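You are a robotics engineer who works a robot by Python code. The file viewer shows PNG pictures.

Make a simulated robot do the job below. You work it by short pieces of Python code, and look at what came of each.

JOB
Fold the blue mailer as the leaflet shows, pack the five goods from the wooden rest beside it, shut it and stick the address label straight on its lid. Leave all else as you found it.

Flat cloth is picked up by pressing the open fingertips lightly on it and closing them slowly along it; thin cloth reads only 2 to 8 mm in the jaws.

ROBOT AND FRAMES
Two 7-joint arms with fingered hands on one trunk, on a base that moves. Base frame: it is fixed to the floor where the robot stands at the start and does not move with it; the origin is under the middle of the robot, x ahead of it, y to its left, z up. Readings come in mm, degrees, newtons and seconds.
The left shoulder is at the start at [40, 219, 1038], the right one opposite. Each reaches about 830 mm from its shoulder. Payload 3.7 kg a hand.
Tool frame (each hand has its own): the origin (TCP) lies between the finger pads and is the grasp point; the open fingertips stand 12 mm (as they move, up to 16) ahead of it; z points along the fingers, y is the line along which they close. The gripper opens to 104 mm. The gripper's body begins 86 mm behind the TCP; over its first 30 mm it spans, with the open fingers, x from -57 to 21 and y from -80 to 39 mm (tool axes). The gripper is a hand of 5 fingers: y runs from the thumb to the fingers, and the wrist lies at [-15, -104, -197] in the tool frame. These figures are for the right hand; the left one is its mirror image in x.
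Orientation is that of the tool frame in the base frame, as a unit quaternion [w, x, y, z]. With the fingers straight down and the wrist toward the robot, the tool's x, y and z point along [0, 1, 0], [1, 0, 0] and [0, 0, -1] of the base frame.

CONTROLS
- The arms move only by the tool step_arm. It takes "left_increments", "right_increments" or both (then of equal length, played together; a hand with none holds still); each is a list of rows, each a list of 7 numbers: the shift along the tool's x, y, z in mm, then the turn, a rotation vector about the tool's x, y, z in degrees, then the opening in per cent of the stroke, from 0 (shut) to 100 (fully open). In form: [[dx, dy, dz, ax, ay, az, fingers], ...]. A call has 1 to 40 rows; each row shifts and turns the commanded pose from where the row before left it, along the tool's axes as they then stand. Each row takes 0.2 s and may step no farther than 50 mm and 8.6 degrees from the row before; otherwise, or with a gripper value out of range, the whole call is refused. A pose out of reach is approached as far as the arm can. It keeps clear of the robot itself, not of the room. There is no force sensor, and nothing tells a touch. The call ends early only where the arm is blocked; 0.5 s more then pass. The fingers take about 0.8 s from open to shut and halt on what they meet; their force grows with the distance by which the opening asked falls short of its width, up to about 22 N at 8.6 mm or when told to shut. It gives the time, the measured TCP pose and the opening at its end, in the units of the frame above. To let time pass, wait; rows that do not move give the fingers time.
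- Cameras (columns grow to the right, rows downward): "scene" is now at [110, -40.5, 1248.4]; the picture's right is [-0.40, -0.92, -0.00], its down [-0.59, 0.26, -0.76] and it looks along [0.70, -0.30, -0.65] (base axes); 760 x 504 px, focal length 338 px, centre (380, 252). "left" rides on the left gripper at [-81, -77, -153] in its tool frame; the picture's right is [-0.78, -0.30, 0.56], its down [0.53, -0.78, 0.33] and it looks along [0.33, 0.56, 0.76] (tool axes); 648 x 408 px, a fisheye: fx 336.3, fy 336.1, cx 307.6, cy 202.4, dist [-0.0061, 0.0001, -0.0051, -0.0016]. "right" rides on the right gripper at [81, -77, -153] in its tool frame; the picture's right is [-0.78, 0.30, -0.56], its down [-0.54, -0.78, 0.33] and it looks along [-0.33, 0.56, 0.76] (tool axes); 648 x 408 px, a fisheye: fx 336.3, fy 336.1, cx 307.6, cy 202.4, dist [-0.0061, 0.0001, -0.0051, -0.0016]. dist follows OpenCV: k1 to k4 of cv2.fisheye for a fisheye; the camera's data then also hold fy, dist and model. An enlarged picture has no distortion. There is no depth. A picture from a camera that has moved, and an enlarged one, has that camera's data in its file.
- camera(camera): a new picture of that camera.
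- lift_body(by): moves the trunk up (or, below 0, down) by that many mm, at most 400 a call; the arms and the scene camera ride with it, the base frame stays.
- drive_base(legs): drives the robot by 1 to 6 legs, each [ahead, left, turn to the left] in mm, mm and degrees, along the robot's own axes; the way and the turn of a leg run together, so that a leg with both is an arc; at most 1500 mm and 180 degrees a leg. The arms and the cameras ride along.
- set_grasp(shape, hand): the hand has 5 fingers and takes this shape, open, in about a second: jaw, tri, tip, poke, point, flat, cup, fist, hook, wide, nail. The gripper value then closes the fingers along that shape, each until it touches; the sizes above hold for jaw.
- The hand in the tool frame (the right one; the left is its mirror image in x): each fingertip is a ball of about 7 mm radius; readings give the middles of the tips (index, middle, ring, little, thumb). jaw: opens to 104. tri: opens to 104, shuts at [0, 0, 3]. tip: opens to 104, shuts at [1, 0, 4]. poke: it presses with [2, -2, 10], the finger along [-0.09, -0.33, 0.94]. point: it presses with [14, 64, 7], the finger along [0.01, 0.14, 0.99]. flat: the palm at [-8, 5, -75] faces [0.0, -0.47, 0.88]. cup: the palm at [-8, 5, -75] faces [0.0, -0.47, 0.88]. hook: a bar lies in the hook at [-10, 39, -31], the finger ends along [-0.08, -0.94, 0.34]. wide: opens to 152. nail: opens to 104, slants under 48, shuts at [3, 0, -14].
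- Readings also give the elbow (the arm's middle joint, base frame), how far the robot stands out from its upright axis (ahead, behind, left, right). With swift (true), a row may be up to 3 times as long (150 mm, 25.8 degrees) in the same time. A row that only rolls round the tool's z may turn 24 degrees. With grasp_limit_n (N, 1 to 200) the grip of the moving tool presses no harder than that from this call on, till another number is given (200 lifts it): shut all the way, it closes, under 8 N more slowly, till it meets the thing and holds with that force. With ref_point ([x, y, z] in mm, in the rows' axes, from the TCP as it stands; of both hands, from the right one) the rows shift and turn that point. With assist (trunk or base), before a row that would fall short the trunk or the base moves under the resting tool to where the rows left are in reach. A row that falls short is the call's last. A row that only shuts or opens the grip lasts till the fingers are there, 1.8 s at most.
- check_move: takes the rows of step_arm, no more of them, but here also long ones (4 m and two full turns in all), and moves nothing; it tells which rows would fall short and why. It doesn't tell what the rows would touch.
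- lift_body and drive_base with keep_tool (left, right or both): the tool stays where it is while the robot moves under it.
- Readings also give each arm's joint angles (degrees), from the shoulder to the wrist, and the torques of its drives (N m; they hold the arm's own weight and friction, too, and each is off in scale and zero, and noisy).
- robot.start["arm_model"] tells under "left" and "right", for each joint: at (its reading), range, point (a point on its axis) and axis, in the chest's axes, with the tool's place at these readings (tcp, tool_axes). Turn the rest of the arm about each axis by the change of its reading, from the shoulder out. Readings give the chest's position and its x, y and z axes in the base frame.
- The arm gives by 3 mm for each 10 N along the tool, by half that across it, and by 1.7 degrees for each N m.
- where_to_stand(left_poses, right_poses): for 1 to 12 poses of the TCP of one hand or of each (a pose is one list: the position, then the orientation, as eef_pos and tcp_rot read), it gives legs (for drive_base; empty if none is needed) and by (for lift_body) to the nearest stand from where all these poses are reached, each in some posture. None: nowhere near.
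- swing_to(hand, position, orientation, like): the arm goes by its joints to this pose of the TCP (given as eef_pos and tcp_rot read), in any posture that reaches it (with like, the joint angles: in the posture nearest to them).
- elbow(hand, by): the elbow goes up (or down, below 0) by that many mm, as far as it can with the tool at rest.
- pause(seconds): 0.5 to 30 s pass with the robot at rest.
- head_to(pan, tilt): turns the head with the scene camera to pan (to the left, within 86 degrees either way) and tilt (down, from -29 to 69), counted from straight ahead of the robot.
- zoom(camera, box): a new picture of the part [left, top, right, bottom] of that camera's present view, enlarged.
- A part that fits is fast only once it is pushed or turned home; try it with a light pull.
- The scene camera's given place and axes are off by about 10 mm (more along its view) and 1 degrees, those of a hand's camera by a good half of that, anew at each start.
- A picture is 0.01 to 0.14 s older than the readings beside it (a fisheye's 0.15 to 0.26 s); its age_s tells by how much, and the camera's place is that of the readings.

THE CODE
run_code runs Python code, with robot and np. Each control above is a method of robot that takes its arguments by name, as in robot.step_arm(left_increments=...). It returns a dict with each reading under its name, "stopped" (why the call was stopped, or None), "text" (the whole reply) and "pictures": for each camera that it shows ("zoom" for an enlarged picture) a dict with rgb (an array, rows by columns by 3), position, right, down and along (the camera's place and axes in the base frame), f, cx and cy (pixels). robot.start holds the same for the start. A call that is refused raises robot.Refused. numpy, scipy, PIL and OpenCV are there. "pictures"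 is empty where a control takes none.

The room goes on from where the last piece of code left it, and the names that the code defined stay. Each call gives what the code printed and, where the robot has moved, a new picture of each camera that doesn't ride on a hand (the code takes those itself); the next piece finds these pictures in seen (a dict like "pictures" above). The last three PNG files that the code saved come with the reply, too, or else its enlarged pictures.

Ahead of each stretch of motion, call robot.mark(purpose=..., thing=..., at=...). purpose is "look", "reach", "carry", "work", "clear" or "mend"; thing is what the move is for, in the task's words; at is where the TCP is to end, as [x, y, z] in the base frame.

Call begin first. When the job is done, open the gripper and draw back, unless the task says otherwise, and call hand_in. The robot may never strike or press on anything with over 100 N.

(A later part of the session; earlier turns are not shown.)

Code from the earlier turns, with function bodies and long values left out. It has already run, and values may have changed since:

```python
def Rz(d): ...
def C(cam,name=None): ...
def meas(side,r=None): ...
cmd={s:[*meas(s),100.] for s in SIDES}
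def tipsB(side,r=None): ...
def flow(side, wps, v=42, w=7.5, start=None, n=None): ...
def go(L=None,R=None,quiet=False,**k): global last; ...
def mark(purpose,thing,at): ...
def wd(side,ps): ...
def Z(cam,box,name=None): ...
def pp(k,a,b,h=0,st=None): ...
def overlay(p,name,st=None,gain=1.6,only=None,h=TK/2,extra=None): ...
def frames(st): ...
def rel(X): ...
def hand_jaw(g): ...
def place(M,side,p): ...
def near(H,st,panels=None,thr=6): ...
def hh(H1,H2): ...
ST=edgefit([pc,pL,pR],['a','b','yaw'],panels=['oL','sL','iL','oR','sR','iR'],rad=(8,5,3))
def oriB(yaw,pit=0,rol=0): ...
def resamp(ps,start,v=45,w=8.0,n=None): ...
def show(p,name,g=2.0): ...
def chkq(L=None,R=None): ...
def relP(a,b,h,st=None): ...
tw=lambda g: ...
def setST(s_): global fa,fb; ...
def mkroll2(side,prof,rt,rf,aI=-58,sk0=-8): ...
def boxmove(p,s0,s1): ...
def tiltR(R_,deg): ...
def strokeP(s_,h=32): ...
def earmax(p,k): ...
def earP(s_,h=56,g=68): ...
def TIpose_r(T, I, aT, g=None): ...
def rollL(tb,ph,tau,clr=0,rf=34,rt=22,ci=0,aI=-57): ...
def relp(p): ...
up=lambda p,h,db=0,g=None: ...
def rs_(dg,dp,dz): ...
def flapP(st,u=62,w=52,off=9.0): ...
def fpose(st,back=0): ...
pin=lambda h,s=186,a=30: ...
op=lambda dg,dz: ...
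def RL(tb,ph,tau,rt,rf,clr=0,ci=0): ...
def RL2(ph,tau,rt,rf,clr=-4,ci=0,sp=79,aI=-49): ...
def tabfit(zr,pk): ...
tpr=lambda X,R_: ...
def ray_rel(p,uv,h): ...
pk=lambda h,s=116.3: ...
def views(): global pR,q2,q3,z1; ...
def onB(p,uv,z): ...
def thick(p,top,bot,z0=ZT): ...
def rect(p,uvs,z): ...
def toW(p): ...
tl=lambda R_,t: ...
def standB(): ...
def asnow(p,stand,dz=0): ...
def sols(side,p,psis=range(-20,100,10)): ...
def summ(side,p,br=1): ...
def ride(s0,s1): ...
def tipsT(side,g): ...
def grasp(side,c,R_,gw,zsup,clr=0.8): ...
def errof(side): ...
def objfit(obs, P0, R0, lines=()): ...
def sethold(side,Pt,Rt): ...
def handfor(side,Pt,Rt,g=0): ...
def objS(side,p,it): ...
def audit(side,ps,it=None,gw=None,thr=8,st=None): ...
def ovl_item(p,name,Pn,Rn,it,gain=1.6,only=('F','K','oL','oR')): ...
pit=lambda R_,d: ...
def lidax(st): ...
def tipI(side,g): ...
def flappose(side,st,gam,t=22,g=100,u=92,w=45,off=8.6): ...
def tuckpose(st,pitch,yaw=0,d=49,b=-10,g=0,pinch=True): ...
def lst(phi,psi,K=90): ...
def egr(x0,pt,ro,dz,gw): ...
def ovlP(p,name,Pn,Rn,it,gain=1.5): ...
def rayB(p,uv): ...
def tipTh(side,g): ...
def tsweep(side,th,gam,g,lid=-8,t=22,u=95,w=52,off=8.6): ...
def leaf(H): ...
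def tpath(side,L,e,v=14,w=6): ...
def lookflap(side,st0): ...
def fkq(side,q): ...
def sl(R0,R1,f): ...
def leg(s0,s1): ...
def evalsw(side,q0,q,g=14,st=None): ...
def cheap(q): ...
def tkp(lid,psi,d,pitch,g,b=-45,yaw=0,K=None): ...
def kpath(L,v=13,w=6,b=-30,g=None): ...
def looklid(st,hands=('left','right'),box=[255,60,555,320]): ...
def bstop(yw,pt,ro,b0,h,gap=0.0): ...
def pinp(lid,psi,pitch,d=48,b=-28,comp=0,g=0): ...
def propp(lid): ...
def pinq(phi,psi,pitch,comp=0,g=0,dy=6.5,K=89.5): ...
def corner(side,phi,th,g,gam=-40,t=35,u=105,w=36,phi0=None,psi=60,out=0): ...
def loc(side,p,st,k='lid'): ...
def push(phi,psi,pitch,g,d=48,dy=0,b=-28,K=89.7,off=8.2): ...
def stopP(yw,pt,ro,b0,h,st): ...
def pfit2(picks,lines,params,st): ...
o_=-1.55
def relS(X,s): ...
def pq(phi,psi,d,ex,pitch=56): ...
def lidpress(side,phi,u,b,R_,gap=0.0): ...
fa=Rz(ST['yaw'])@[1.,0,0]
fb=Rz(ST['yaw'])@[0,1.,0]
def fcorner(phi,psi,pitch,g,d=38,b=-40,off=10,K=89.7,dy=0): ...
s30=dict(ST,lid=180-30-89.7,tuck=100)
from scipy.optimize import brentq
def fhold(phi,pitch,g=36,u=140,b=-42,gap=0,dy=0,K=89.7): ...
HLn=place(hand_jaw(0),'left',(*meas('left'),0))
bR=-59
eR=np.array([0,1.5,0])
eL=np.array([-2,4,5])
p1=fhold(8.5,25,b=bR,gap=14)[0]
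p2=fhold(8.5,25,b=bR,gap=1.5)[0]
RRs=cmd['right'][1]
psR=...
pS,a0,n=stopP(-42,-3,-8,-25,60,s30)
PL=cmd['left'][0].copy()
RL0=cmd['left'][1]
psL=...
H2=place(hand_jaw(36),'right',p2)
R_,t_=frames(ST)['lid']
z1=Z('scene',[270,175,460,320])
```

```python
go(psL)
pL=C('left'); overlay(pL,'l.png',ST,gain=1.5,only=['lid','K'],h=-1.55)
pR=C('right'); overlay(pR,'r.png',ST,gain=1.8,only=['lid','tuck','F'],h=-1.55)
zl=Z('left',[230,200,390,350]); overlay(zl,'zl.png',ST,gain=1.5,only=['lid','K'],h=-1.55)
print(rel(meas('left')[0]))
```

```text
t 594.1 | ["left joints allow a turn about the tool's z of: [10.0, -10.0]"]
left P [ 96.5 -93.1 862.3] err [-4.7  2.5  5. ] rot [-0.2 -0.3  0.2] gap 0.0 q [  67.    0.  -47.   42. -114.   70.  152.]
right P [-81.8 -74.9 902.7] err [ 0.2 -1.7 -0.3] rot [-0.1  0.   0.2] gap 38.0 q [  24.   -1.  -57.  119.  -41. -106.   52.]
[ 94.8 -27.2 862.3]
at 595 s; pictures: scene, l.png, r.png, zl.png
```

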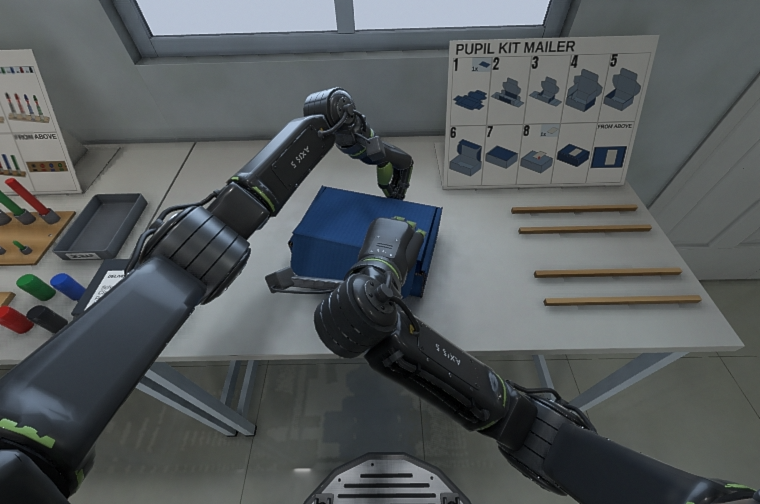

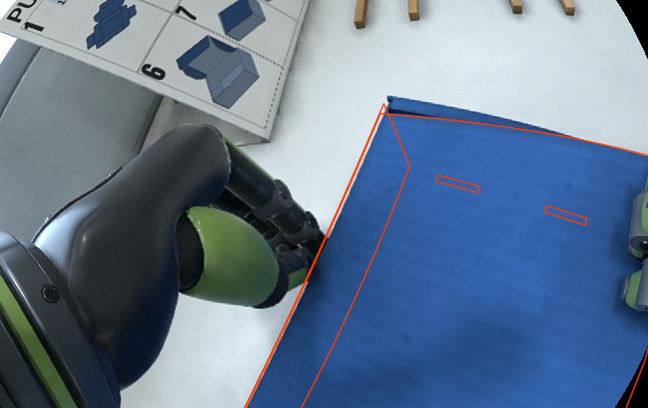

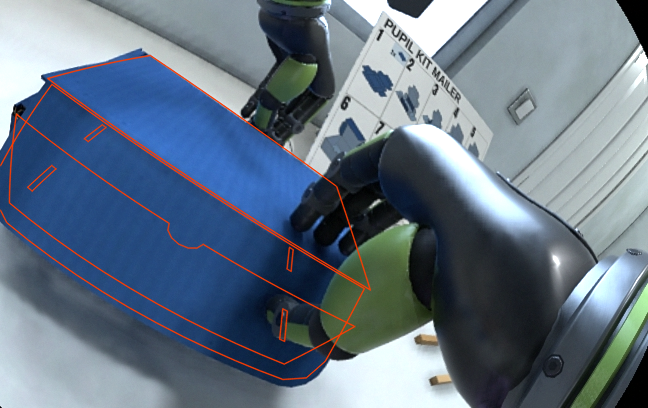

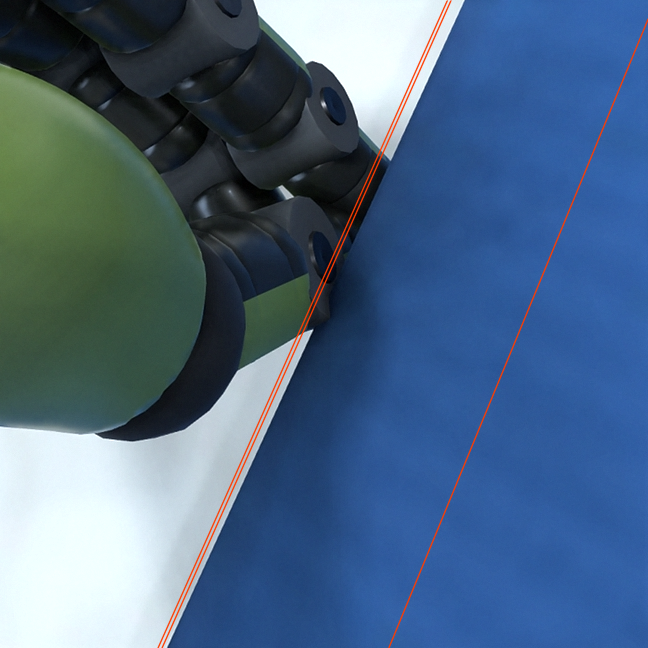

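```python
ST['a']-=1.8*fa[0]; ST['b']-=1.8*fa[1]; ST['yaw']+=0.3
fa=Rz(ST['yaw'])@[1.,0,0]; fb=Rz(ST['yaw'])@[0,1.,0]
eR=np.array([0.3,-0.5,0])
def fq(ph,pt,ex=0,u=140):
    p,s,ps_,d=fhold(ph,pt,b=bR,u=u); print(ph,pt,'psi',round(ps_),'tip',relS(pp('tuck',381.75,0,o_,s),s)); return (p[0]-eR+fa*ex,p[1],36),s
kp=[fq(14,25),fq(22,26,0.5),fq(29,27,1),fq(33,30,1.5),fq(33,37,2),fq(31.5,43.5,2.2)]
psR=resamp([p for p,_ in kp],cmd['right'],v=14,w=5); print(len(psR),chkq(None,psR))
mark('work','tuck flap of the mailer (push it in behind the front wall)',fq(20,52)[0][0])
go(None,psR)
s_=kp[-1][1]
pR=C('right'); overlay(pR,'r.png',s_,gain=1.8,only=['lid','tuck','F'],h=-1.55)
z1=Z('scene',[270,165,460,320]); overlay(z1,'z1.png',s_,gain=1.8,only=['lid','tuck','F'],h=-1.55)
```

```text
14 25 psi 57 tip [-123.    -0.    66.8]
22 26 psi 70 tip [-112.3   -0.    83. ]
29 27 psi 81 tip [-100.7   -0.    96.9]
33 30 psi 90 tip [-90.2   0.  102.5]
33 37 psi 98 tip [-81.1   0.   97.1]
31.5 43.5 psi 104 tip [-74.9   0.   90.3]
7 check 7 : every row is in reach
20 52 psi 100 tip [-78.7  -0.   59.9]
t 598.7 | ["right joints allow a turn about the tool's z of: [30.0, -260.0]"]
left P [ 96.4 -93.5 862.1] err [-4.8  2.1  4.8] rot [-0.1 -0.1  0.3] gap 0.0 q [  68.    0.  -47.   41. -114.   70.  151.]
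right P [-58.1 -78.6 946.4] err [-1.3  0.4  1.3] rot [0.1 0.5 0.1] gap 38.4 q [  29.    4.  -65.  118.  -51. -101.   58.]
at 599 s; pictures: scene, r.png, z1.png
```

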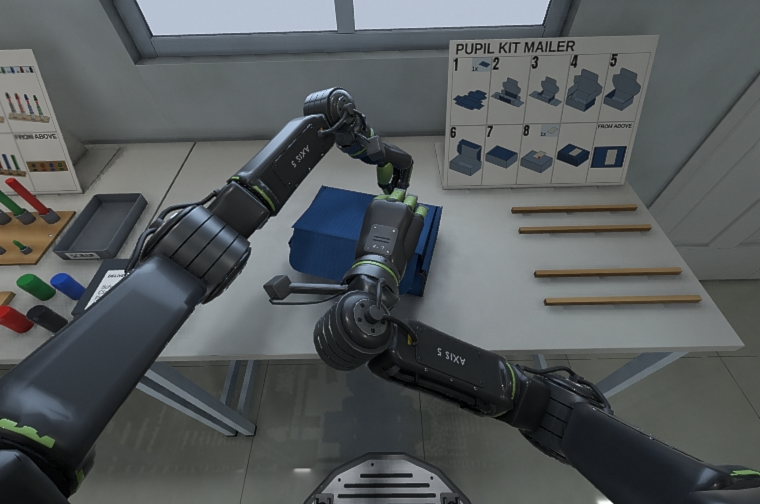

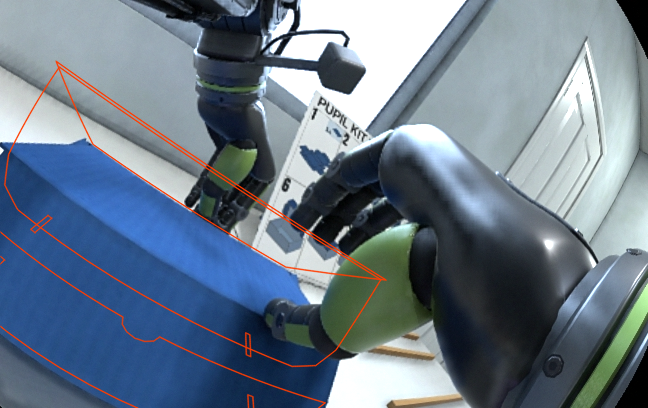

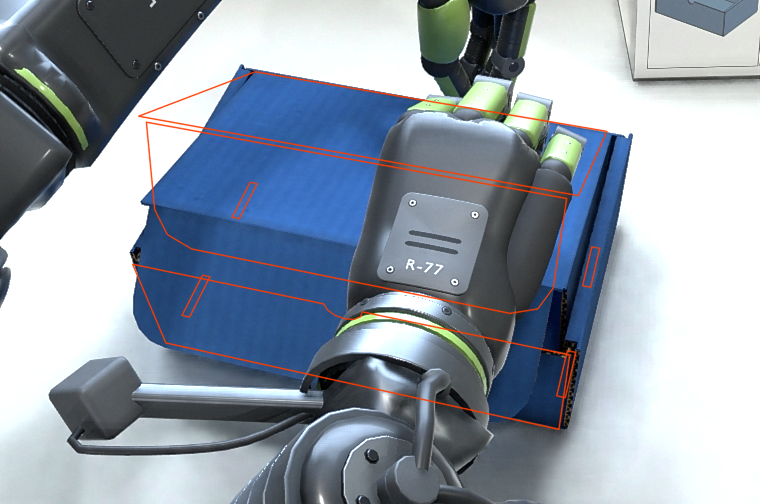

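```python
picks=[(z1,'lid',310.5,111.8,o_,141,203),(z1,'lid',310.5,-111.8,o_,566,290),(z1,'lid',156.3,-111.8,o_,609,133),(z1,'lid',156.3,111.8,o_,253,73),(z1,'F',-157.3,120.4,o_,134,262),(z1,'F',-157.3,-120.4,o_,567,354),(z1,'F',-79.2,-120,o_,562,429),(z1,'tuck',381.75,87,o_,167,352),
 (pR,'lid',310.5,111.8,o_,0,143),(pR,'lid',156.3,111.8,o_,92,146)]
st=pfit2(picks,[],['a','b','yaw','lid','tuck'],dict(ST,lid=78,tuck=55))
R_,t_=frames(st)['lid']; print(((np.array(tipsB('right'))-t_)@R_).round(1)-[156.3,0,0])
print([relS(x,st) for x in tipsB('right')])
```

```text
{'a': 10.5, 'b': -40.4, 'yaw': -15.9, 'lid': 77.3, 'tuck': 57.6} [ 1.  2. -1. -1. -1. -1.  1. -0. -1.  2.  2.  1. -1.  1. -0. -1.  1.  1.  0. -2.]
[[129.3 -49.3 -54.3]
 [129.  -66.8 -54. ]
 [131.2 -83.2 -57.2]
 [140.6 -98.7 -65.4]
 [159.3 -56.7 -10.8]]
[array([-34.1, -49.3, 159.2]), array([-33.9, -66.8, 158.8]), array([-35.3, -83.2, 162.5]), array([-42.6, -98.7, 172.6]), array([-73.2, -56.7, 123.6])]
at 599 s; pictures: none, as the robot has not moved
```

```python
ST.update({k:float(st[k]) for k in ['a','b','yaw','lid','tuck']})
fa=Rz(ST['yaw'])@[1.,0,0]; fb=Rz(ST['yaw'])@[0,1.,0]
# fingertip pose that would meet the tuck flap with the lid at ~40 deg
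for ph,ps_,pt in [(50,52,60),(45,54,58),(40,56,58)]:
    p,s=push(ph,ps_,pt,40,38,dy=0,b=-45,off=11); print(ph,p[0].round(0),relS(p[0],ST),relS(pp('tuck',381.75,0,o_,s),s),hh(place(hand_jaw(40),'right',p),place(hand_jaw(0),'left',(*meas('left'),0))),near(place(hand_jaw(0),'left',(*meas('left'),0)),s,thr=30,panels=['lid'])[:3])
print(relS(cmd['right'][0],ST))
```

```text
50 [-74. -61. 985.] [-75.3 -42.5 182.5] [-90.8   0.  194.3] (29, 'index', 'cam') [(-4.6, 'lid', 'thumb', [156, -14], 'out'), (16.6, 'lid', 'cam', [310, -23], 'out'), (17.9, 'lid', 'index', [156, -40], 'out')]
45 [-85. -58. 972.] [-86.9 -42.5 169.3] [-100.1   -0.   176.6] (44, 'index', 'cam') [(-4.6, 'lid', 'thumb', [156, -14], 'out'), (17.9, 'lid', 'index', [156, -40], 'out'), (28.7, 'lid', 'middle', [156, -27], 'out')]
40 [-94. -55. 957.] [-96.3 -42.5 154.6] [-107.5    0.   158.1] (59, 'index', 'cam') [(-4.6, 'lid', 'thumb', [156, -14], 'out'), (17.9, 'lid', 'index', [156, -40], 'out'), (28.7, 'lid', 'middle', [156, -27], 'out')]
[-54.2 -55.5 142.9]
at 599 s; pictures: none, as the robot has not moved
```

```python
eR=np.array([-0.8,0.6,1.0]); bR=-50
pF,sF=push(33.5,60,52,40,31,dy=0,b=bR,off=11); print(relS(pF[0],ST),relS(pF[0]+pF[1]@tipTh('right',40),ST))
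Rc=cmd['right'][1]
w1=(relP(-90,-53,148),oriB(0,43),40); w2=(relP(-117,-49,146),oriB(0,43),40)
for p in (w1,w2): print(relS(p[0]+p[1]@tipTh('right',40),ST),relS(p[0]+p[1]@[-2.5,28,3.9],ST))
psR=flow('right',[(w1[0]-eR,w1[1],40),(w2[0]-eR,w2[1],40)],v=16)
print(len(psR),chkq(None,psR))
mark('mend','tuck flap of the mailer (let the lid rise and catch the flap with the fingertips)',pF[0])
go(None,psR)
pR=C('right'); overlay(pR,'r.png',sF,gain=1.8,only=['lid','tuck','F'],h=-1.55)
z1=Z('scene',[270,165,460,320]); overlay(z1,'z1.png',sF,gain=1.8,only=['lid','tuck','F'],h=-1.55)
```

```text
[-102.   -47.5  138.5] [-117.5  -47.5  114.3]
[-109.1  -53.   126.5] [-66.9 -55.5 164.2]
[-136.1  -49.   124.5] [-93.9 -51.5 162.2]
4 check 4 : every row is in reach
t 602.2 | ["right joints allow a turn about the tool's z of: [10.0, -250.0]"]
left P [ 95.4 -93.  860. ] err [-5.9  2.6  2.7] rot [-0.1 -0.   0.2] gap 0.0 q [  68.    0.  -47.   41. -114.   71.  151.]
right P [-115.   -55.6  947.9] err [-0.4  0.5  0.6] rot [-0.  -0.2  0. ] gap 42.1 q [  24.   -1.  -71.  121.  -62. -106.   54.]
at 603 s; pictures: scene, r.png, z1.png
```

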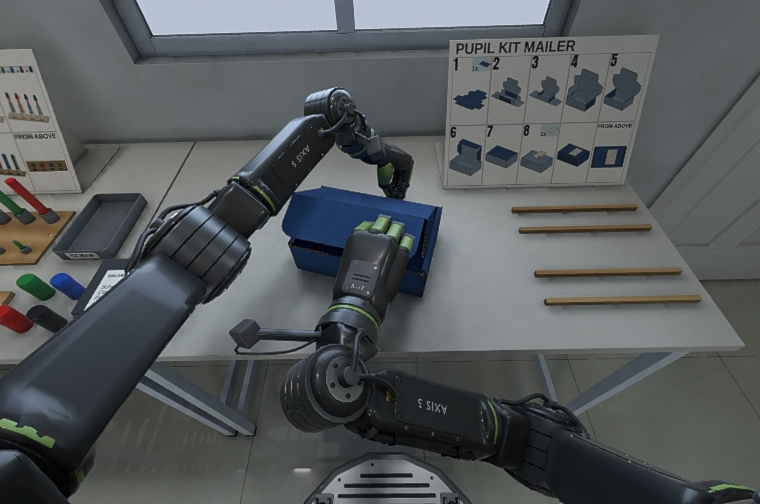

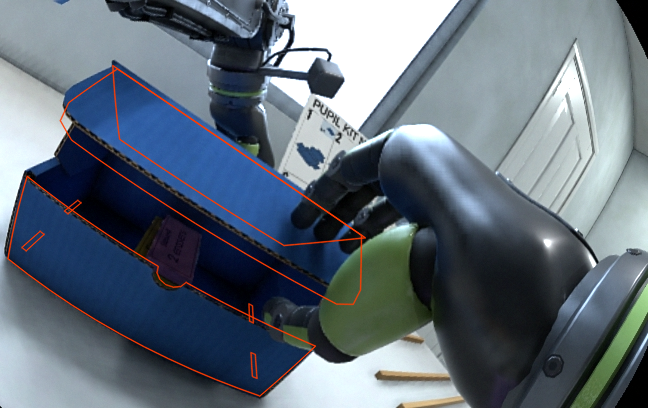

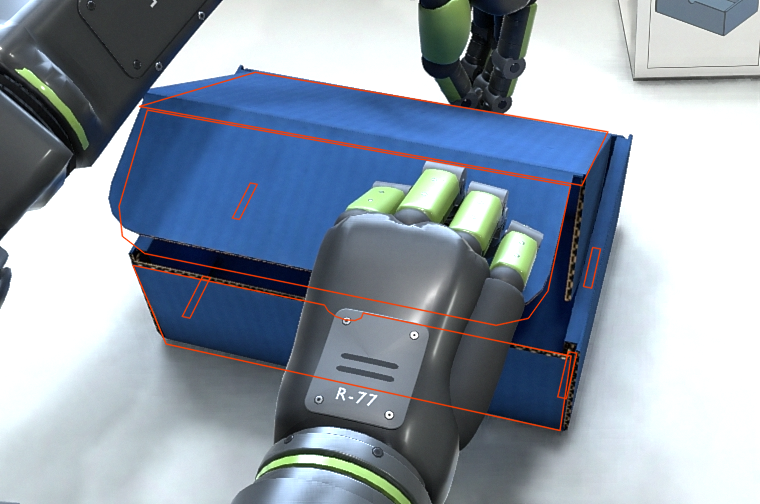

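```python
picks=[(z1,'lid',310.5,111.8,o_,142,92),(z1,'lid',310.5,-111.8,o_,584,178),(z1,'lid',156.3,-111.8,o_,609,133),(z1,'F',-157.3,120.4,o_,133,262),(z1,'F',-157.3,-120.4,o_,567,354),(z1,'F',-79.2,-120,o_,562,429),(z1,'F',-79.2,120,o_,162,338),(z1,'tuck',361.4,106.8,o_,110,201),(z1,'tuck',381.75,87,o_,140,236),
 (pR,'lid',310.5,111.8,o_,113,61),(pR,'tuck',361.4,106.8,o_,64,97),(pR,'F',-157.3,120.4,o_,27,174),(pR,'F',-79.2,-120,o_,262,396)]
ln=[(pR,'tuck',(381.75,60),(381.75,-40),o_,180,205),(pR,'tuck',(381.75,-30),(381.75,-70),o_,300,274)]
st=pfit2(picks,ln,['a','b','yaw','lid','tuck','F'],dict(sF,tuck=54))
R_,t_=frames(st)['tuck']; print(((np.array(tipsB('right'))-t_)@R_).round(1)-[310.5,0,0])
print(near(place(hand_jaw(0),'left',(*meas('left'),0)),st,thr=5)[:1], relS(meas('left')[0],st))
```

```text
{'a': 11.4, 'b': -40.1, 'yaw': -16.4, 'lid': 55.8, 'tuck': 59.8, 'F': 87.9} [-2.  3. -2.  1. -1. -1. -0. -0.  0.  1. -3.  1.  2.  1.  4. -2.  1.  4.  2.  1.  5. -1.  0. -0. -3. -1.  1. -1.]
[[ 43.4 -44.  -17.3]
 [ 43.4 -61.  -16.7]
 [ 43.8 -78.6 -21.2]
 [ 45.5 -93.5 -32.7]
 [ 97.2 -49.9  -0.3]]
[(-6.4, 'K', 'thumb', [154, -14], 'out')] [ 95.5 -27.   57.7]
at 603 s; pictures: none, as the robot has not moved
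```

```python
zr=Z('right',[230,140,390,300]); overlay(zr,'zr.png',st,gain=1.8,only=['lid','tuck'],h=-1.55)
zr2=Z('right',[0,45,200,245]); overlay(zr2,'zr2.png',st,gain=1.8,only=['lid','tuck','F'],h=-1.55)
pL=C('left'); overlay(pL,'l.png',st,gain=1.4,only=['lid','tuck','K'],h=-1.55)
```

```text
at 605 s; pictures: zr.png, zr2.png, l.png
```

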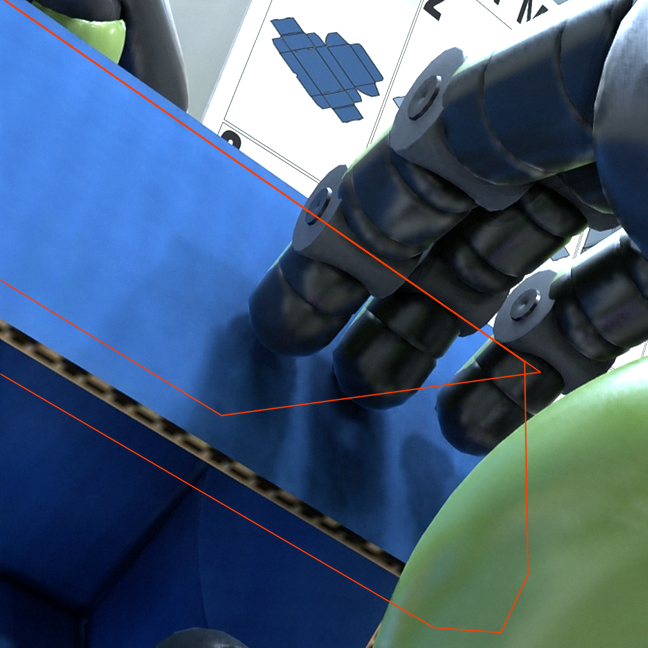

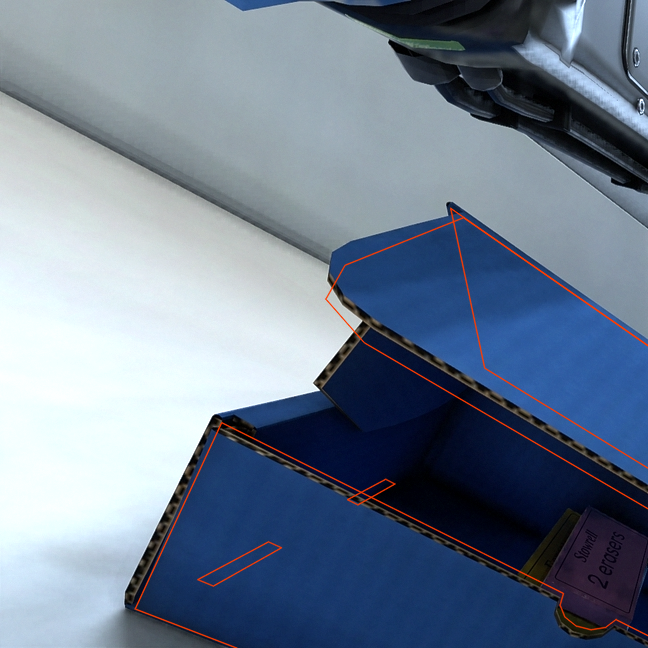

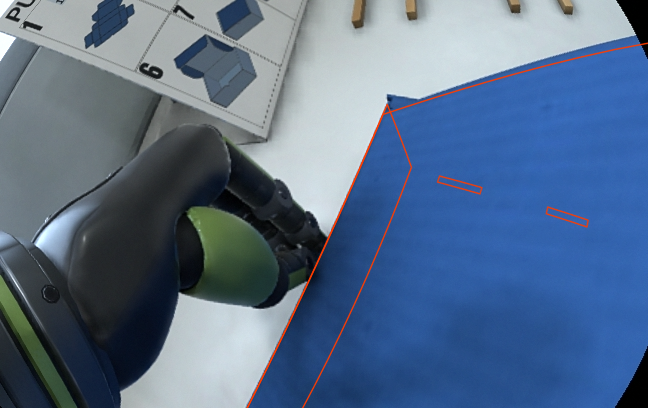

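```python
ST.update(a=11.0,b=-40.2,yaw=-16.2,F=87.7,lid=180-89.7-35.5,tuck=54.5)
fa=Rz(ST['yaw'])@[1.,0,0]; fb=Rz(ST['yaw'])@[0,1.,0]
R_,t_=frames(ST)['tuck']; print(((np.array(tipsB('right'))-t_)@R_).round(1)-[310.5,0,0])
eR=errof('right'); bR=-50
def pq(phi,psi,d,ex,pitch=56,off=11):
    p,s=push(phi,psi,pitch,40,d,dy=0,b=bR,off=off); print(phi,psi,'tip',relS(pp('tuck',381.75,0,o_,s),s),[x[:3] for x in near(place(hand_jaw(40),'right',p),s,thr=12,panels=['F'])[:1]],hh(place(hand_jaw(40),'right',p),HLs)); return (p[0]-eR+fa*ex,p[1],40),s
HLs=place(hand_jaw(0),'left',(*meas('left'),0))
kp=[pq(35.5,54.5,38,0,45,15),pq(35.5,54.5,31,0,48,13),pq(34.5,62,30.5,0,51),pq(34,78,29,1.2,55),pq(33,92,27.5,2.2,58),pq(31.5,104,26.5,3,60)]
psR=[kp[0][0],kp[1][0]]+resamp([p for p,_ in kp[2:]],kp[1][0],v=5); print(len(psR),chkq(None,psR))
mark('work','tuck flap of the mailer (push it in behind the front wall)',kp[-1][0][0])
go(None,psR)
s_=kp[-1][1]
pR=C('right'); overlay(pR,'r.png',s_,gain=1.8,only=['lid','tuck','F'],h=-1.55)
z1=Z('scene',[270,165,460,320]); overlay(z1,'z1.png',s_,gain=1.8,only=['lid','tuck','F'],h=-1.55)
```

```text
[[ 47.  -43.4 -10.8]
 [ 47.  -60.4 -10.3]
 [ 47.9 -78.1 -14.7]
 [ 50.9 -92.9 -26. ]
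 [ 98.6 -49.2  11.9]]
35.5 54.5 tip [-113.8    0.   144.9] [] (64, 'index', 'cam')
35.5 54.5 tip [-113.8    0.   144.9] [] (59, 'index', 'cam')
34.5 62 tip [-111.4   -0.   132.9] [] (65, 'index', 'cam')
34 78 tip [-100.6    0.   115. ] [] (69, 'index', 'cam')
33 92 tip [-87.8   0.  100.8] [] (73, 'index', 'cam')
31.5 104 tip [-74.8   0.   90.2] [(10.3, 'F', 'thumb')] (77, 'index', 'cam')
11 check 11 : every row is in reach
t 610.0 | ["right joints allow a turn about the tool's z of: [30.0, -210.0]"]
left P [ 98.7 -93.8 862.7] err [-2.5  1.8  5.4] rot [-0.2 -0.1  0.2] gap 0.0 q [  68.   -0.  -47.   39. -114.   70.  150.]
right P [-87.8 -61.6 916.1] err [-4.5  1.   1.1] rot [-0.3 -1.2  0.2] gap 44.3 q [ 22.   6. -75. 108. -76. -94.  72.]
at 610 s; pictures: scene, r.png, z1.png
```

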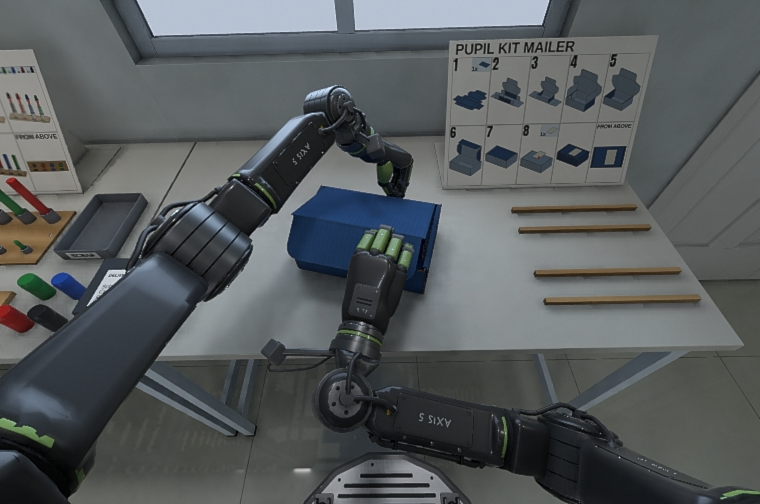

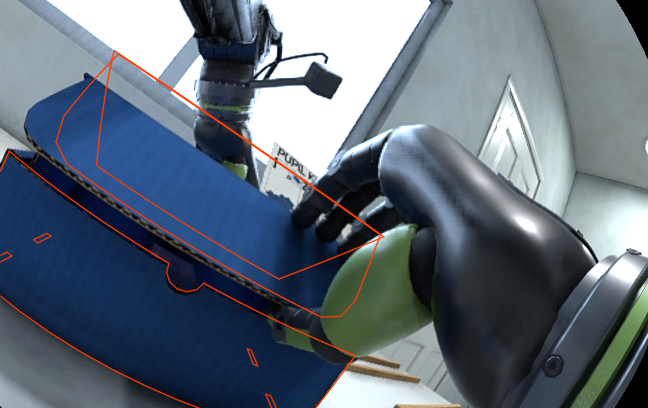

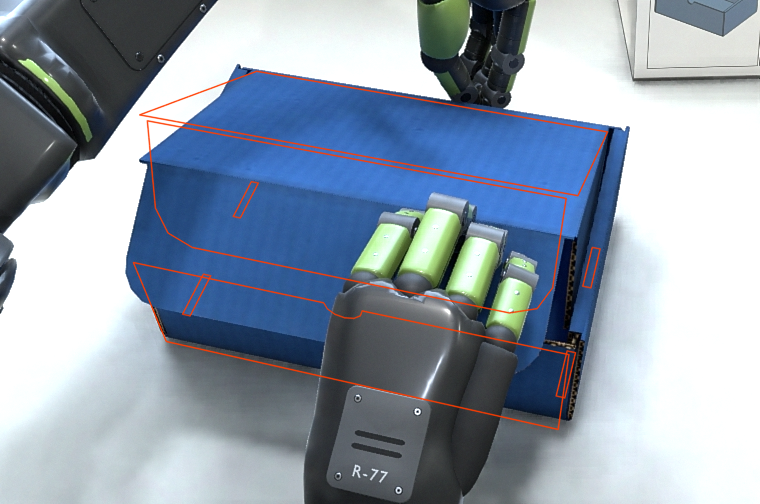

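```python
eR=np.array([-0.5,0.8,0.8])
pa,_=pq(27,62,30,0,57,14); pb,s_=pq(35,55,51,0,56,11.5)
psR=resamp([pa,pb],cmd['right'],v=11); psR+= [psR[-1]]*2; print(len(psR),chkq(None,psR))
mark('mend','tuck flap of the mailer (fingertips back to its lower part)',pb[0])
go(None,psR)
pR=C('right'); overlay(pR,'r.png',s_,gain=1.8,only=['lid','tuck','F'],h=-1.55)
z1=Z('scene',[270,165,460,320]); overlay(z1,'z1.png',s_,gain=1.8,only=['lid','tuck','F'],h=-1.55)
zl=Z('left',[230,200,390,350]); overlay(zl,'zl.png',s_,gain=1.5,only=['lid','K'],h=-1.55)
```

```text
27 62 tip [-117.1   -0.   107.5] [] (87, 'index', 'cam')
35 55 tip [-114.2   -0.   142.7] [] (83, 'index', 'cam')
7 check 7 : every row is in reach
t 614.3 | ["right joints allow a turn about the tool's z of: [20.0, -230.0]"]
left P [ 96.6 -93.9 861.9] err [-4.6  1.7  4.6] rot [-0.   0.   0.1] gap 0.0 q [  68.    0.  -47.   41. -114.   71.  151.]
right P [-114.9  -53.7  939.3] err [-0.3  0.1  0. ] rot [-0.   0.2  0.1] gap 38.6 q [ 19.   2. -75. 115. -76. -98.  63.]
at 614 s; pictures: scene, r.png, z1.png, zl.png
```

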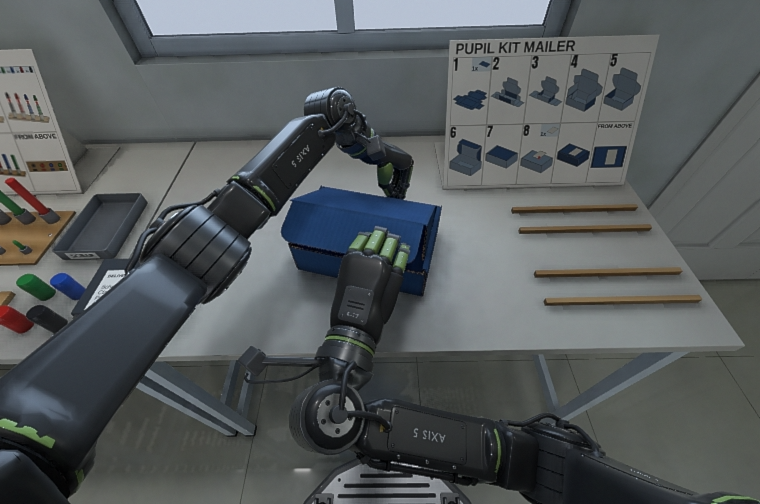

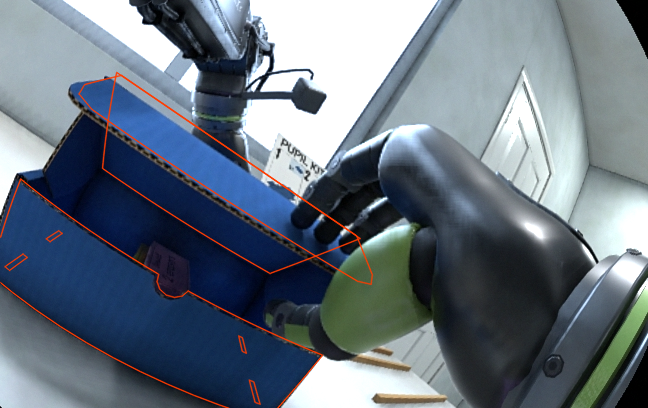

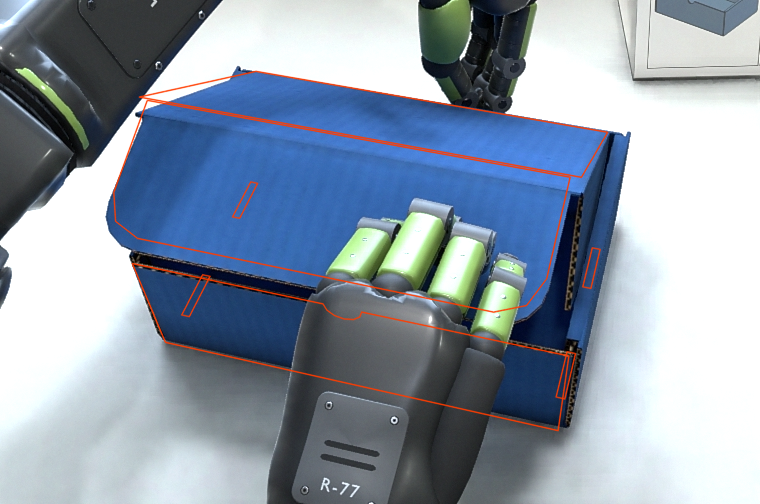

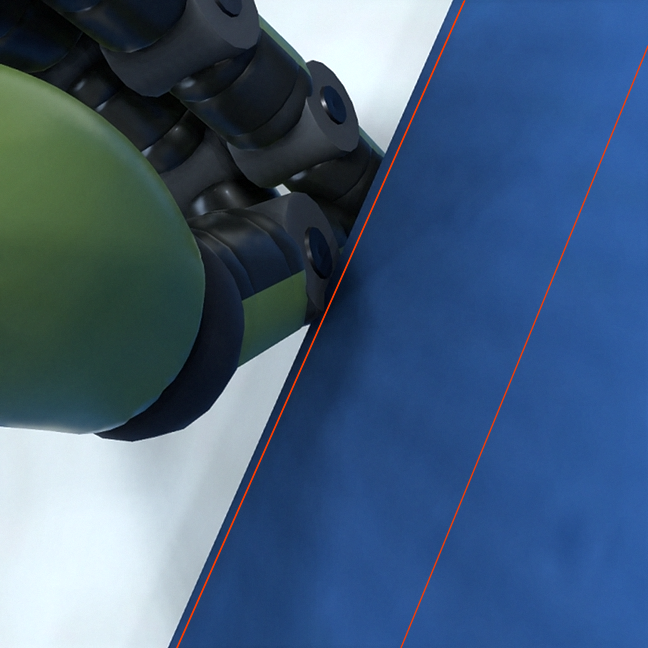

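```python
import time
time.sleep(2)
def fitlid(st0,z1,pts,params=('lid','tuck')): return pfit2([(z1,)+p for p in pts],[],list(params),st0)
pR=C('right'); overlay(pR,'r.png',s_,gain=1.8,only=['lid','tuck','F'],h=-1.55)
z1=Z('scene',[270,165,460,320]); overlay(z1,'z1.png',s_,gain=1.8,only=['lid','tuck','F'],h=-1.55)
```

```text
at 614 s; pictures: r.png, z1.png
```

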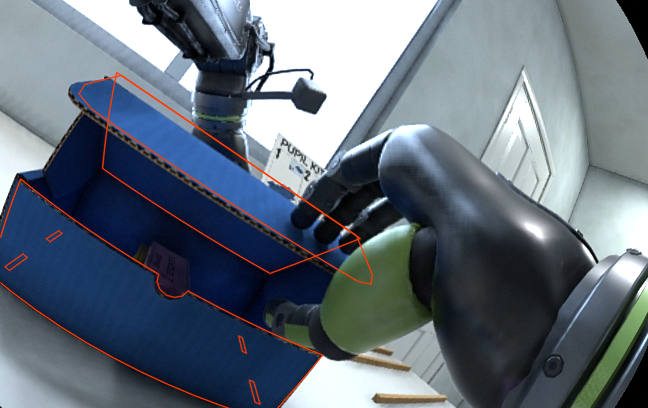

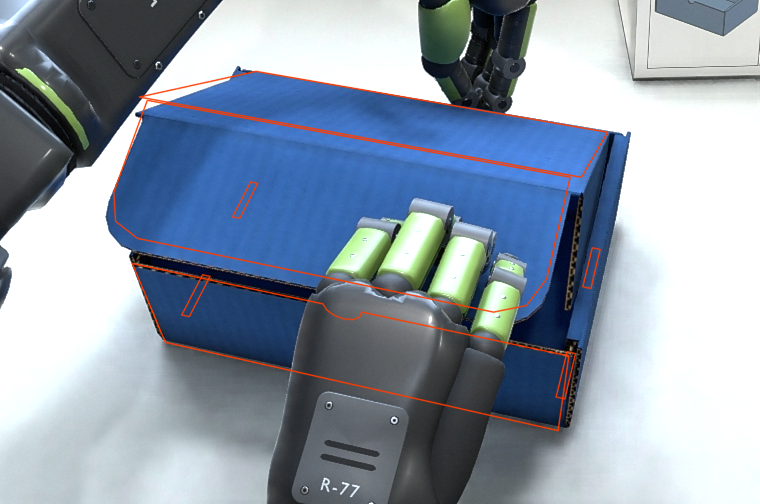

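```python
zr=Z('right',[230,140,390,300]); zr2=Z('right',[0,45,200,245])
picks=[(z1,'lid',310.5,111.8,o_,136,114),(z1,'lid',310.5,-111.8,o_,583,195),(z1,'lid',156.3,-111.8,o_,609,132),(z1,'F',-157.3,120.4,o_,133,262),(z1,'F',-157.3,-120.4,o_,568,353),(z1,'F',-79.2,-120,o_,563,427),(z1,'F',-79.2,120,o_,162,341),(z1,'tuck',361.4,106.8,o_,107,214),
 (pR,'lid',310.5,111.8,o_,107,76),(pR,'F',-157.3,120.4,o_,19,178)]
ln=[(pR,'tuck',(381.75,60),(381.75,-40),o_,180,177),(pR,'tuck',(381.75,-30),(381.75,-70),o_,300,249),(pR,'tuck',(381.75,87),(381.75,40),o_,100,118),(z1,'tuck',(381.75,87),(381.75,0),o_,250,274)]
st=pfit2(picks,ln,['a','b','yaw','lid','tuck'],dict(s_,lid=58.5,tuck=52))
R_,t_=frames(st)['tuck']; print(((np.array(tipsB('right'))-t_)@R_).round(1)-[310.5,0,0])
overlay(zr,'zr.png',st,gain=1.8,only=['lid','tuck'],h=-1.55); overlay(zr2,'zr2.png',st,gain=1.8,only=['lid','tuck','F'],h=-1.55)
```

```text
{'a': 11.4, 'b': -39.8, 'yaw': -15.9, 'lid': 58.7, 'tuck': 46.4} [ 1.  1. -3. -0. -2. -1. -1.  1.  0.  0. -3.  1.  2.  1.  1. -4.  1.  3.  1.  0.  2. -1. -1. -0.]
[[ 45.6 -42.7 -12.4]
 [ 46.7 -58.7 -11.7]
 [ 48.3 -76.1 -15.3]
 [ 54.3 -90.5 -26. ]
 [ 89.2 -47.8  24.6]]
at 614 s; pictures: zr.png, zr2.png
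```

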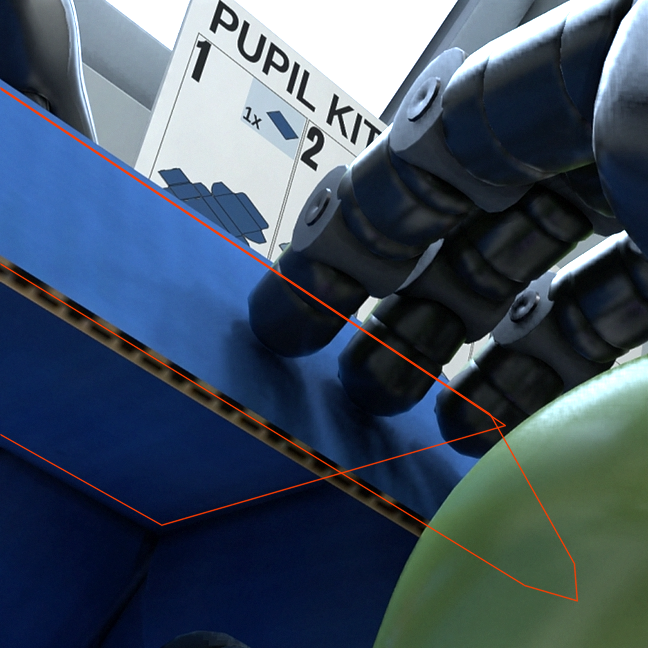

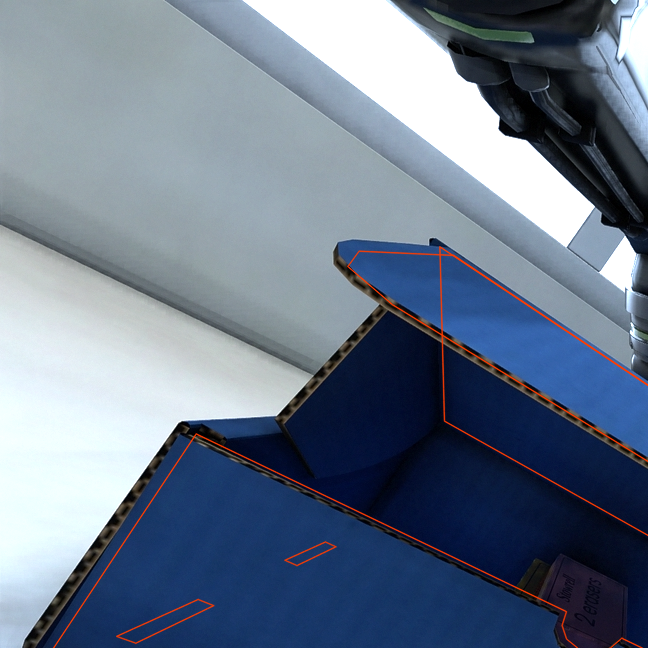

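```python
ST.update({k:float(st[k]) for k in ['a','b','yaw','lid','tuck']})
fa=Rz(ST['yaw'])@[1.,0,0]; fb=Rz(ST['yaw'])@[0,1.,0]
eR=errof('right'); bR=-50.7
print(pq(31.6,46.4,46,0,56,12)[0][0],cmd['right'][0])
kp=[pq(31.6,52,47,0.3,56,11.5),pq(31.5,62,46.5,1.2,56),pq(31.5,74,45,2.1,56),pq(31.5,86,43.5,3.0,56)]
psR=resamp([p for p,_ in kp],cmd['right'],v=2.4); print(len(psR),chkq(None,psR))
mark('work','tuck flap of the mailer (push it in behind the front wall)',kp[-1][0][0])
go(None,psR)
s_=kp[-1][1]
pR=C('right'); overlay(pR,'r.png',s_,gain=1.8,only=['lid','tuck','F'],h=-1.55)
z1=Z('scene',[270,165,460,320]); overlay(z1,'z1.png',s_,gain=1.8,only=['lid','tuck','F'],h=-1.55)
```

```text
31.6 46.4 tip [-121.     0.   141.2] [] (84, 'index', 'cam')
[-115.2  -54.   938.9] [-114.6  -53.8  939.3]
31.6 52 tip [-119.1    0.   134.5] [] (87, 'index', 'cam')
31.5 62 tip [-114.1    0.   122.9] [] (90, 'index', 'cam')
31.5 74 tip [-105.5   -0.   110.7] [] (91, 'index', 'cam')
31.5 86 tip [-94.5  -0.  100.6] [] (91, 'index', 'cam')
15 check 15 : every row is in reach
t 617.6 | ["right joints allow a turn about the tool's z of: [30.0, -220.0]"]
left P [ 96.5 -94.  861.9] err [-4.7  1.7  4.6] rot [-0.   0.   0.1] gap 0.0 q [  68.   -0.  -47.   41. -114.   71.  151.]
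right P [-101.2  -57.9  910.2] err [-1.5  0.5  0.4] rot [-0.  -0.1  0.3] gap 39.3 q [ 19.   4. -74. 111. -74. -94.  69.]
at 618 s; pictures: scene, r.png, z1.png
```

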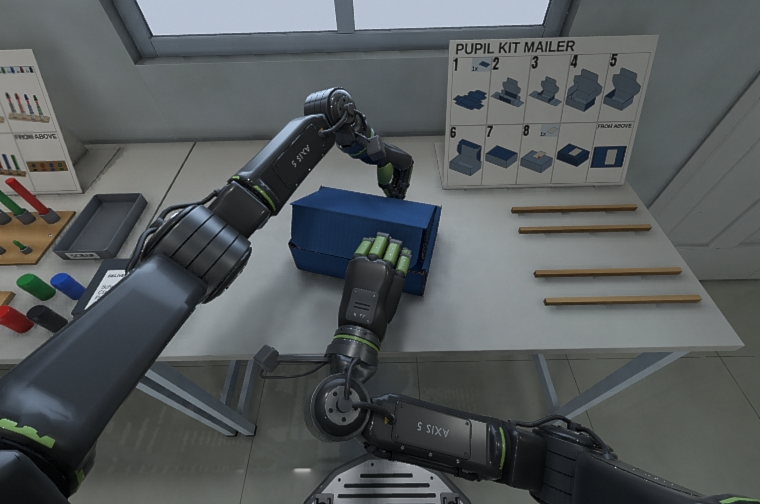

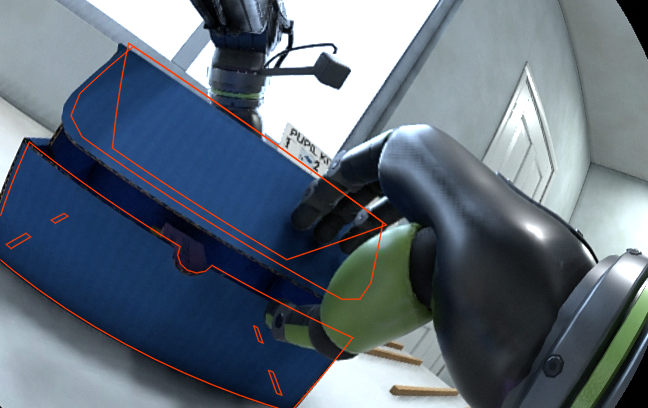

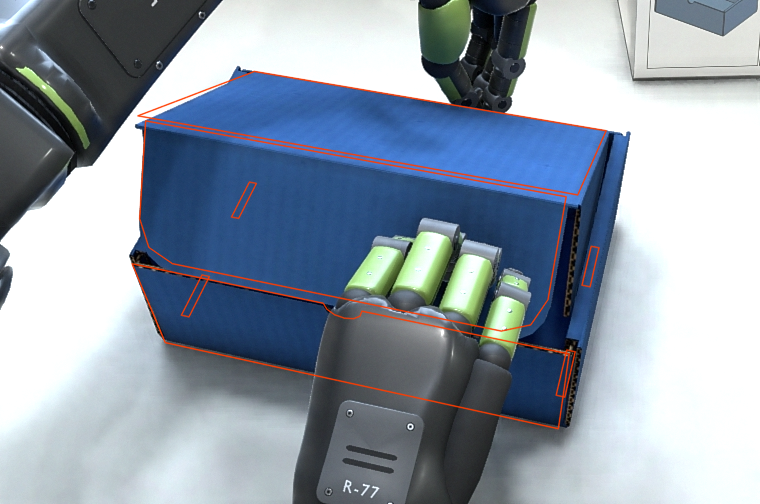

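```python
picks=[(z1,'lid',310.5,111.8,o_,136,125),(z1,'lid',310.5,-111.8,o_,581,206),(z1,'lid',156.3,-111.8,o_,609,132),(z1,'F',-157.3,120.4,o_,133,262),(z1,'F',-157.3,-120.4,o_,568,353),(z1,'F',-79.2,-120,o_,563,427),(z1,'F',-79.2,120,o_,162,341),(z1,'tuck',361.4,106.8,o_,137,235),
 (pR,'lid',310.5,111.8,o_,120,44),(pR,'F',-157.3,120.4,o_,25,143)]
ln=[(pR,'tuck',(381.75,60),(381.75,-40),o_,170,208),(pR,'tuck',(381.75,-30),(381.75,-70),o_,290,285),(pR,'tuck',(381.75,87),(381.75,40),o_,100,158),(z1,'tuck',(381.75,87),(381.75,0),o_,250,291)]
st=pfit2(picks,ln,['a','b','yaw','lid','tuck'],dict(s_,lid=61))
R_,t_=frames(st)['tuck']; Lf=((np.array(tipsB('right'))-t_)@R_).round(1)-[310.5,0,0]; print(Lf,'tip',relS(pp('tuck',381.75,0,o_,st),st))
```

```text
{'a': 11.3, 'b': -39.8, 'yaw': -15.8, 'lid': 61.1, 'tuck': 82.5} [ 1.  1. -3.  0. -2. -1. -1.  1.  0.  0. -3.  1.  2.  1.  1. -3.  2.  3.  2. -1.  1.  2. -1. -0.]
[[ 37.6 -42.1  -9.6]
 [ 37.3 -58.6  -8.8]
 [ 36.5 -76.2 -13.7]
 [ 34.6 -90.7 -25.7]
 [ 93.4 -48.1  -7.9]] tip [-98.8  -0.   96.2]
at 618 s; pictures: none, as the robot has not moved
```

```python
print(pq(29.2,85.5,37.5,3.0)[0][0],cmd['right'][0])
kp=[pq(29.6,92,36.8,3.2),pq(30.5,99,36,3.5),pq(30,104.5,35.5,3.8)]
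psR=resamp([p for p,_ in kp],cmd['right'],v=2.4); print(len(psR),chkq(None,psR))
go(None,psR)
s_=kp[-1][1]
pR=C('right'); overlay(pR,'r.png',s_,gain=1.8,only=['lid','tuck','F'],h=-1.55)
z1=Z('scene',[270,165,460,320]); overlay(z1,'z1.png',s_,gain=1.8,only=['lid','tuck','F'],h=-1.55)
```

```text
29.2 85.5 tip [-95.8  -0.   93.9] [] (91, 'index', 'cam')
[-98.6 -58.8 908.4] [-99.6 -58.4 909.8]
29.6 92 tip [-88.9   0.   90.9] [] (90, 'index', 'cam')
30.5 99 tip [-80.8   0.   89.7] [] (86, 'index', 'cam')
30 104.5 tip [-74.5   0.   86. ] [] (87, 'index', 'cam')
7 check 7 : every row is in reach
t 619.4 | ["right joints allow a turn about the tool's z of: [30.0, -220.0]"]
left P [ 96.6 -93.8 861.9] err [-4.6  1.8  4.6] rot [-0.   0.   0.1] gap 0.0 q [  68.   -0.  -47.   41. -114.   71.  151.]
right P [-87.4 -60.6 904.6] err [-0.1  1.4  0.5] rot [-0.  -0.2  0.2] gap 39.0 q [ 20.   5. -73. 109. -73. -94.  71.]
at 619 s; pictures: scene, r.png, z1.png
```

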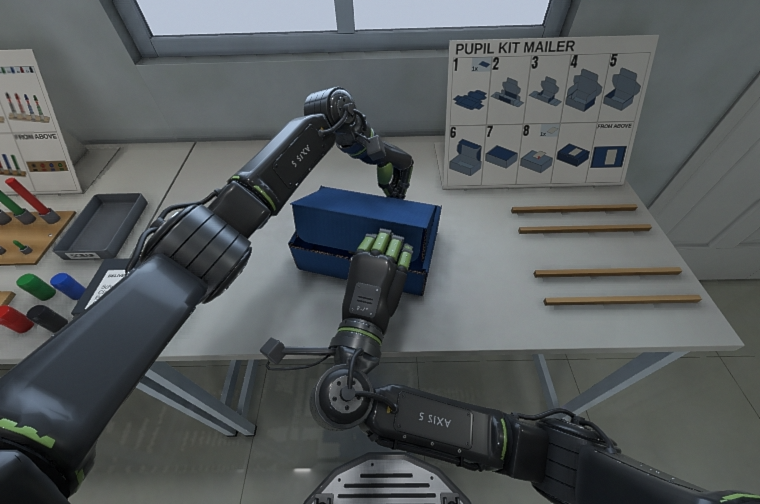

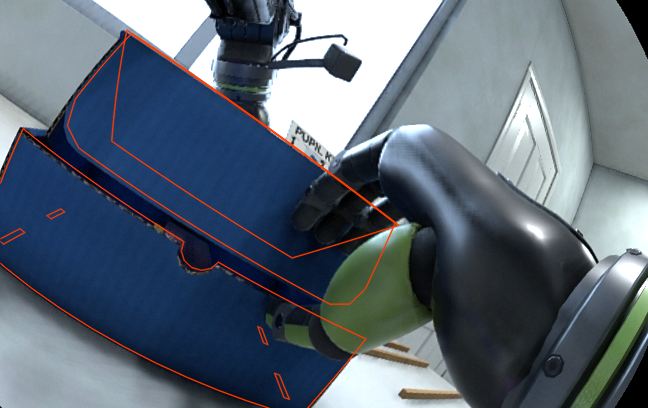

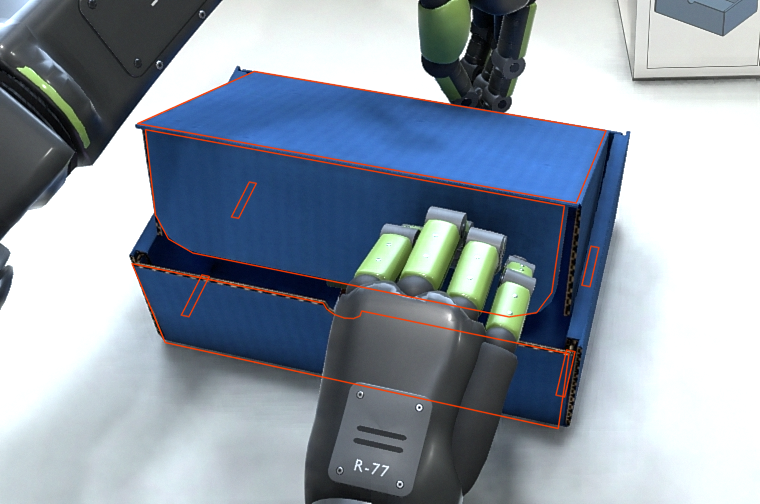

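```python
kp=[pq(26,103,35,3.6),pq(22,101.5,35,3.5)]
psR=resamp([p for p,_ in kp],cmd['right'],v=3); print(len(psR),chkq(None,psR))
go(None,psR)
s_=kp[-1][1]
pR=C('right'); overlay(pR,'r.png',s_,gain=1.8,only=['lid','tuck','F'],h=-1.55)
z1=Z('scene',[270,165,460,320]); overlay(z1,'z1.png',s_,gain=1.8,only=['lid','tuck','F'],h=-1.55)
```

```text
26 103 tip [-76.5   0.   75.7] [] (96, 'index', 'cam')
22 101.5 tip [-77.9   0.   65.1] [] (105, 'index', 'cam')
8 check 8 : every row is in reach
t 621.4 | ["right joints allow a turn about the tool's z of: [30.0, -210.0]"]
left P [ 96.6 -93.8 862. ] err [-4.6  1.8  4.7] rot [-0.   0.   0.1] gap 0.0 q [  68.   -0.  -47.   41. -114.   71.  151.]
right P [-93.9 -58.9 884.3] err [-0.   1.1  0.7] rot [-0.1 -0.1  0.2] gap 40.2 q [ 18.   6. -74. 107. -74. -93.  74.]
at 621 s; pictures: scene, r.png, z1.png
```

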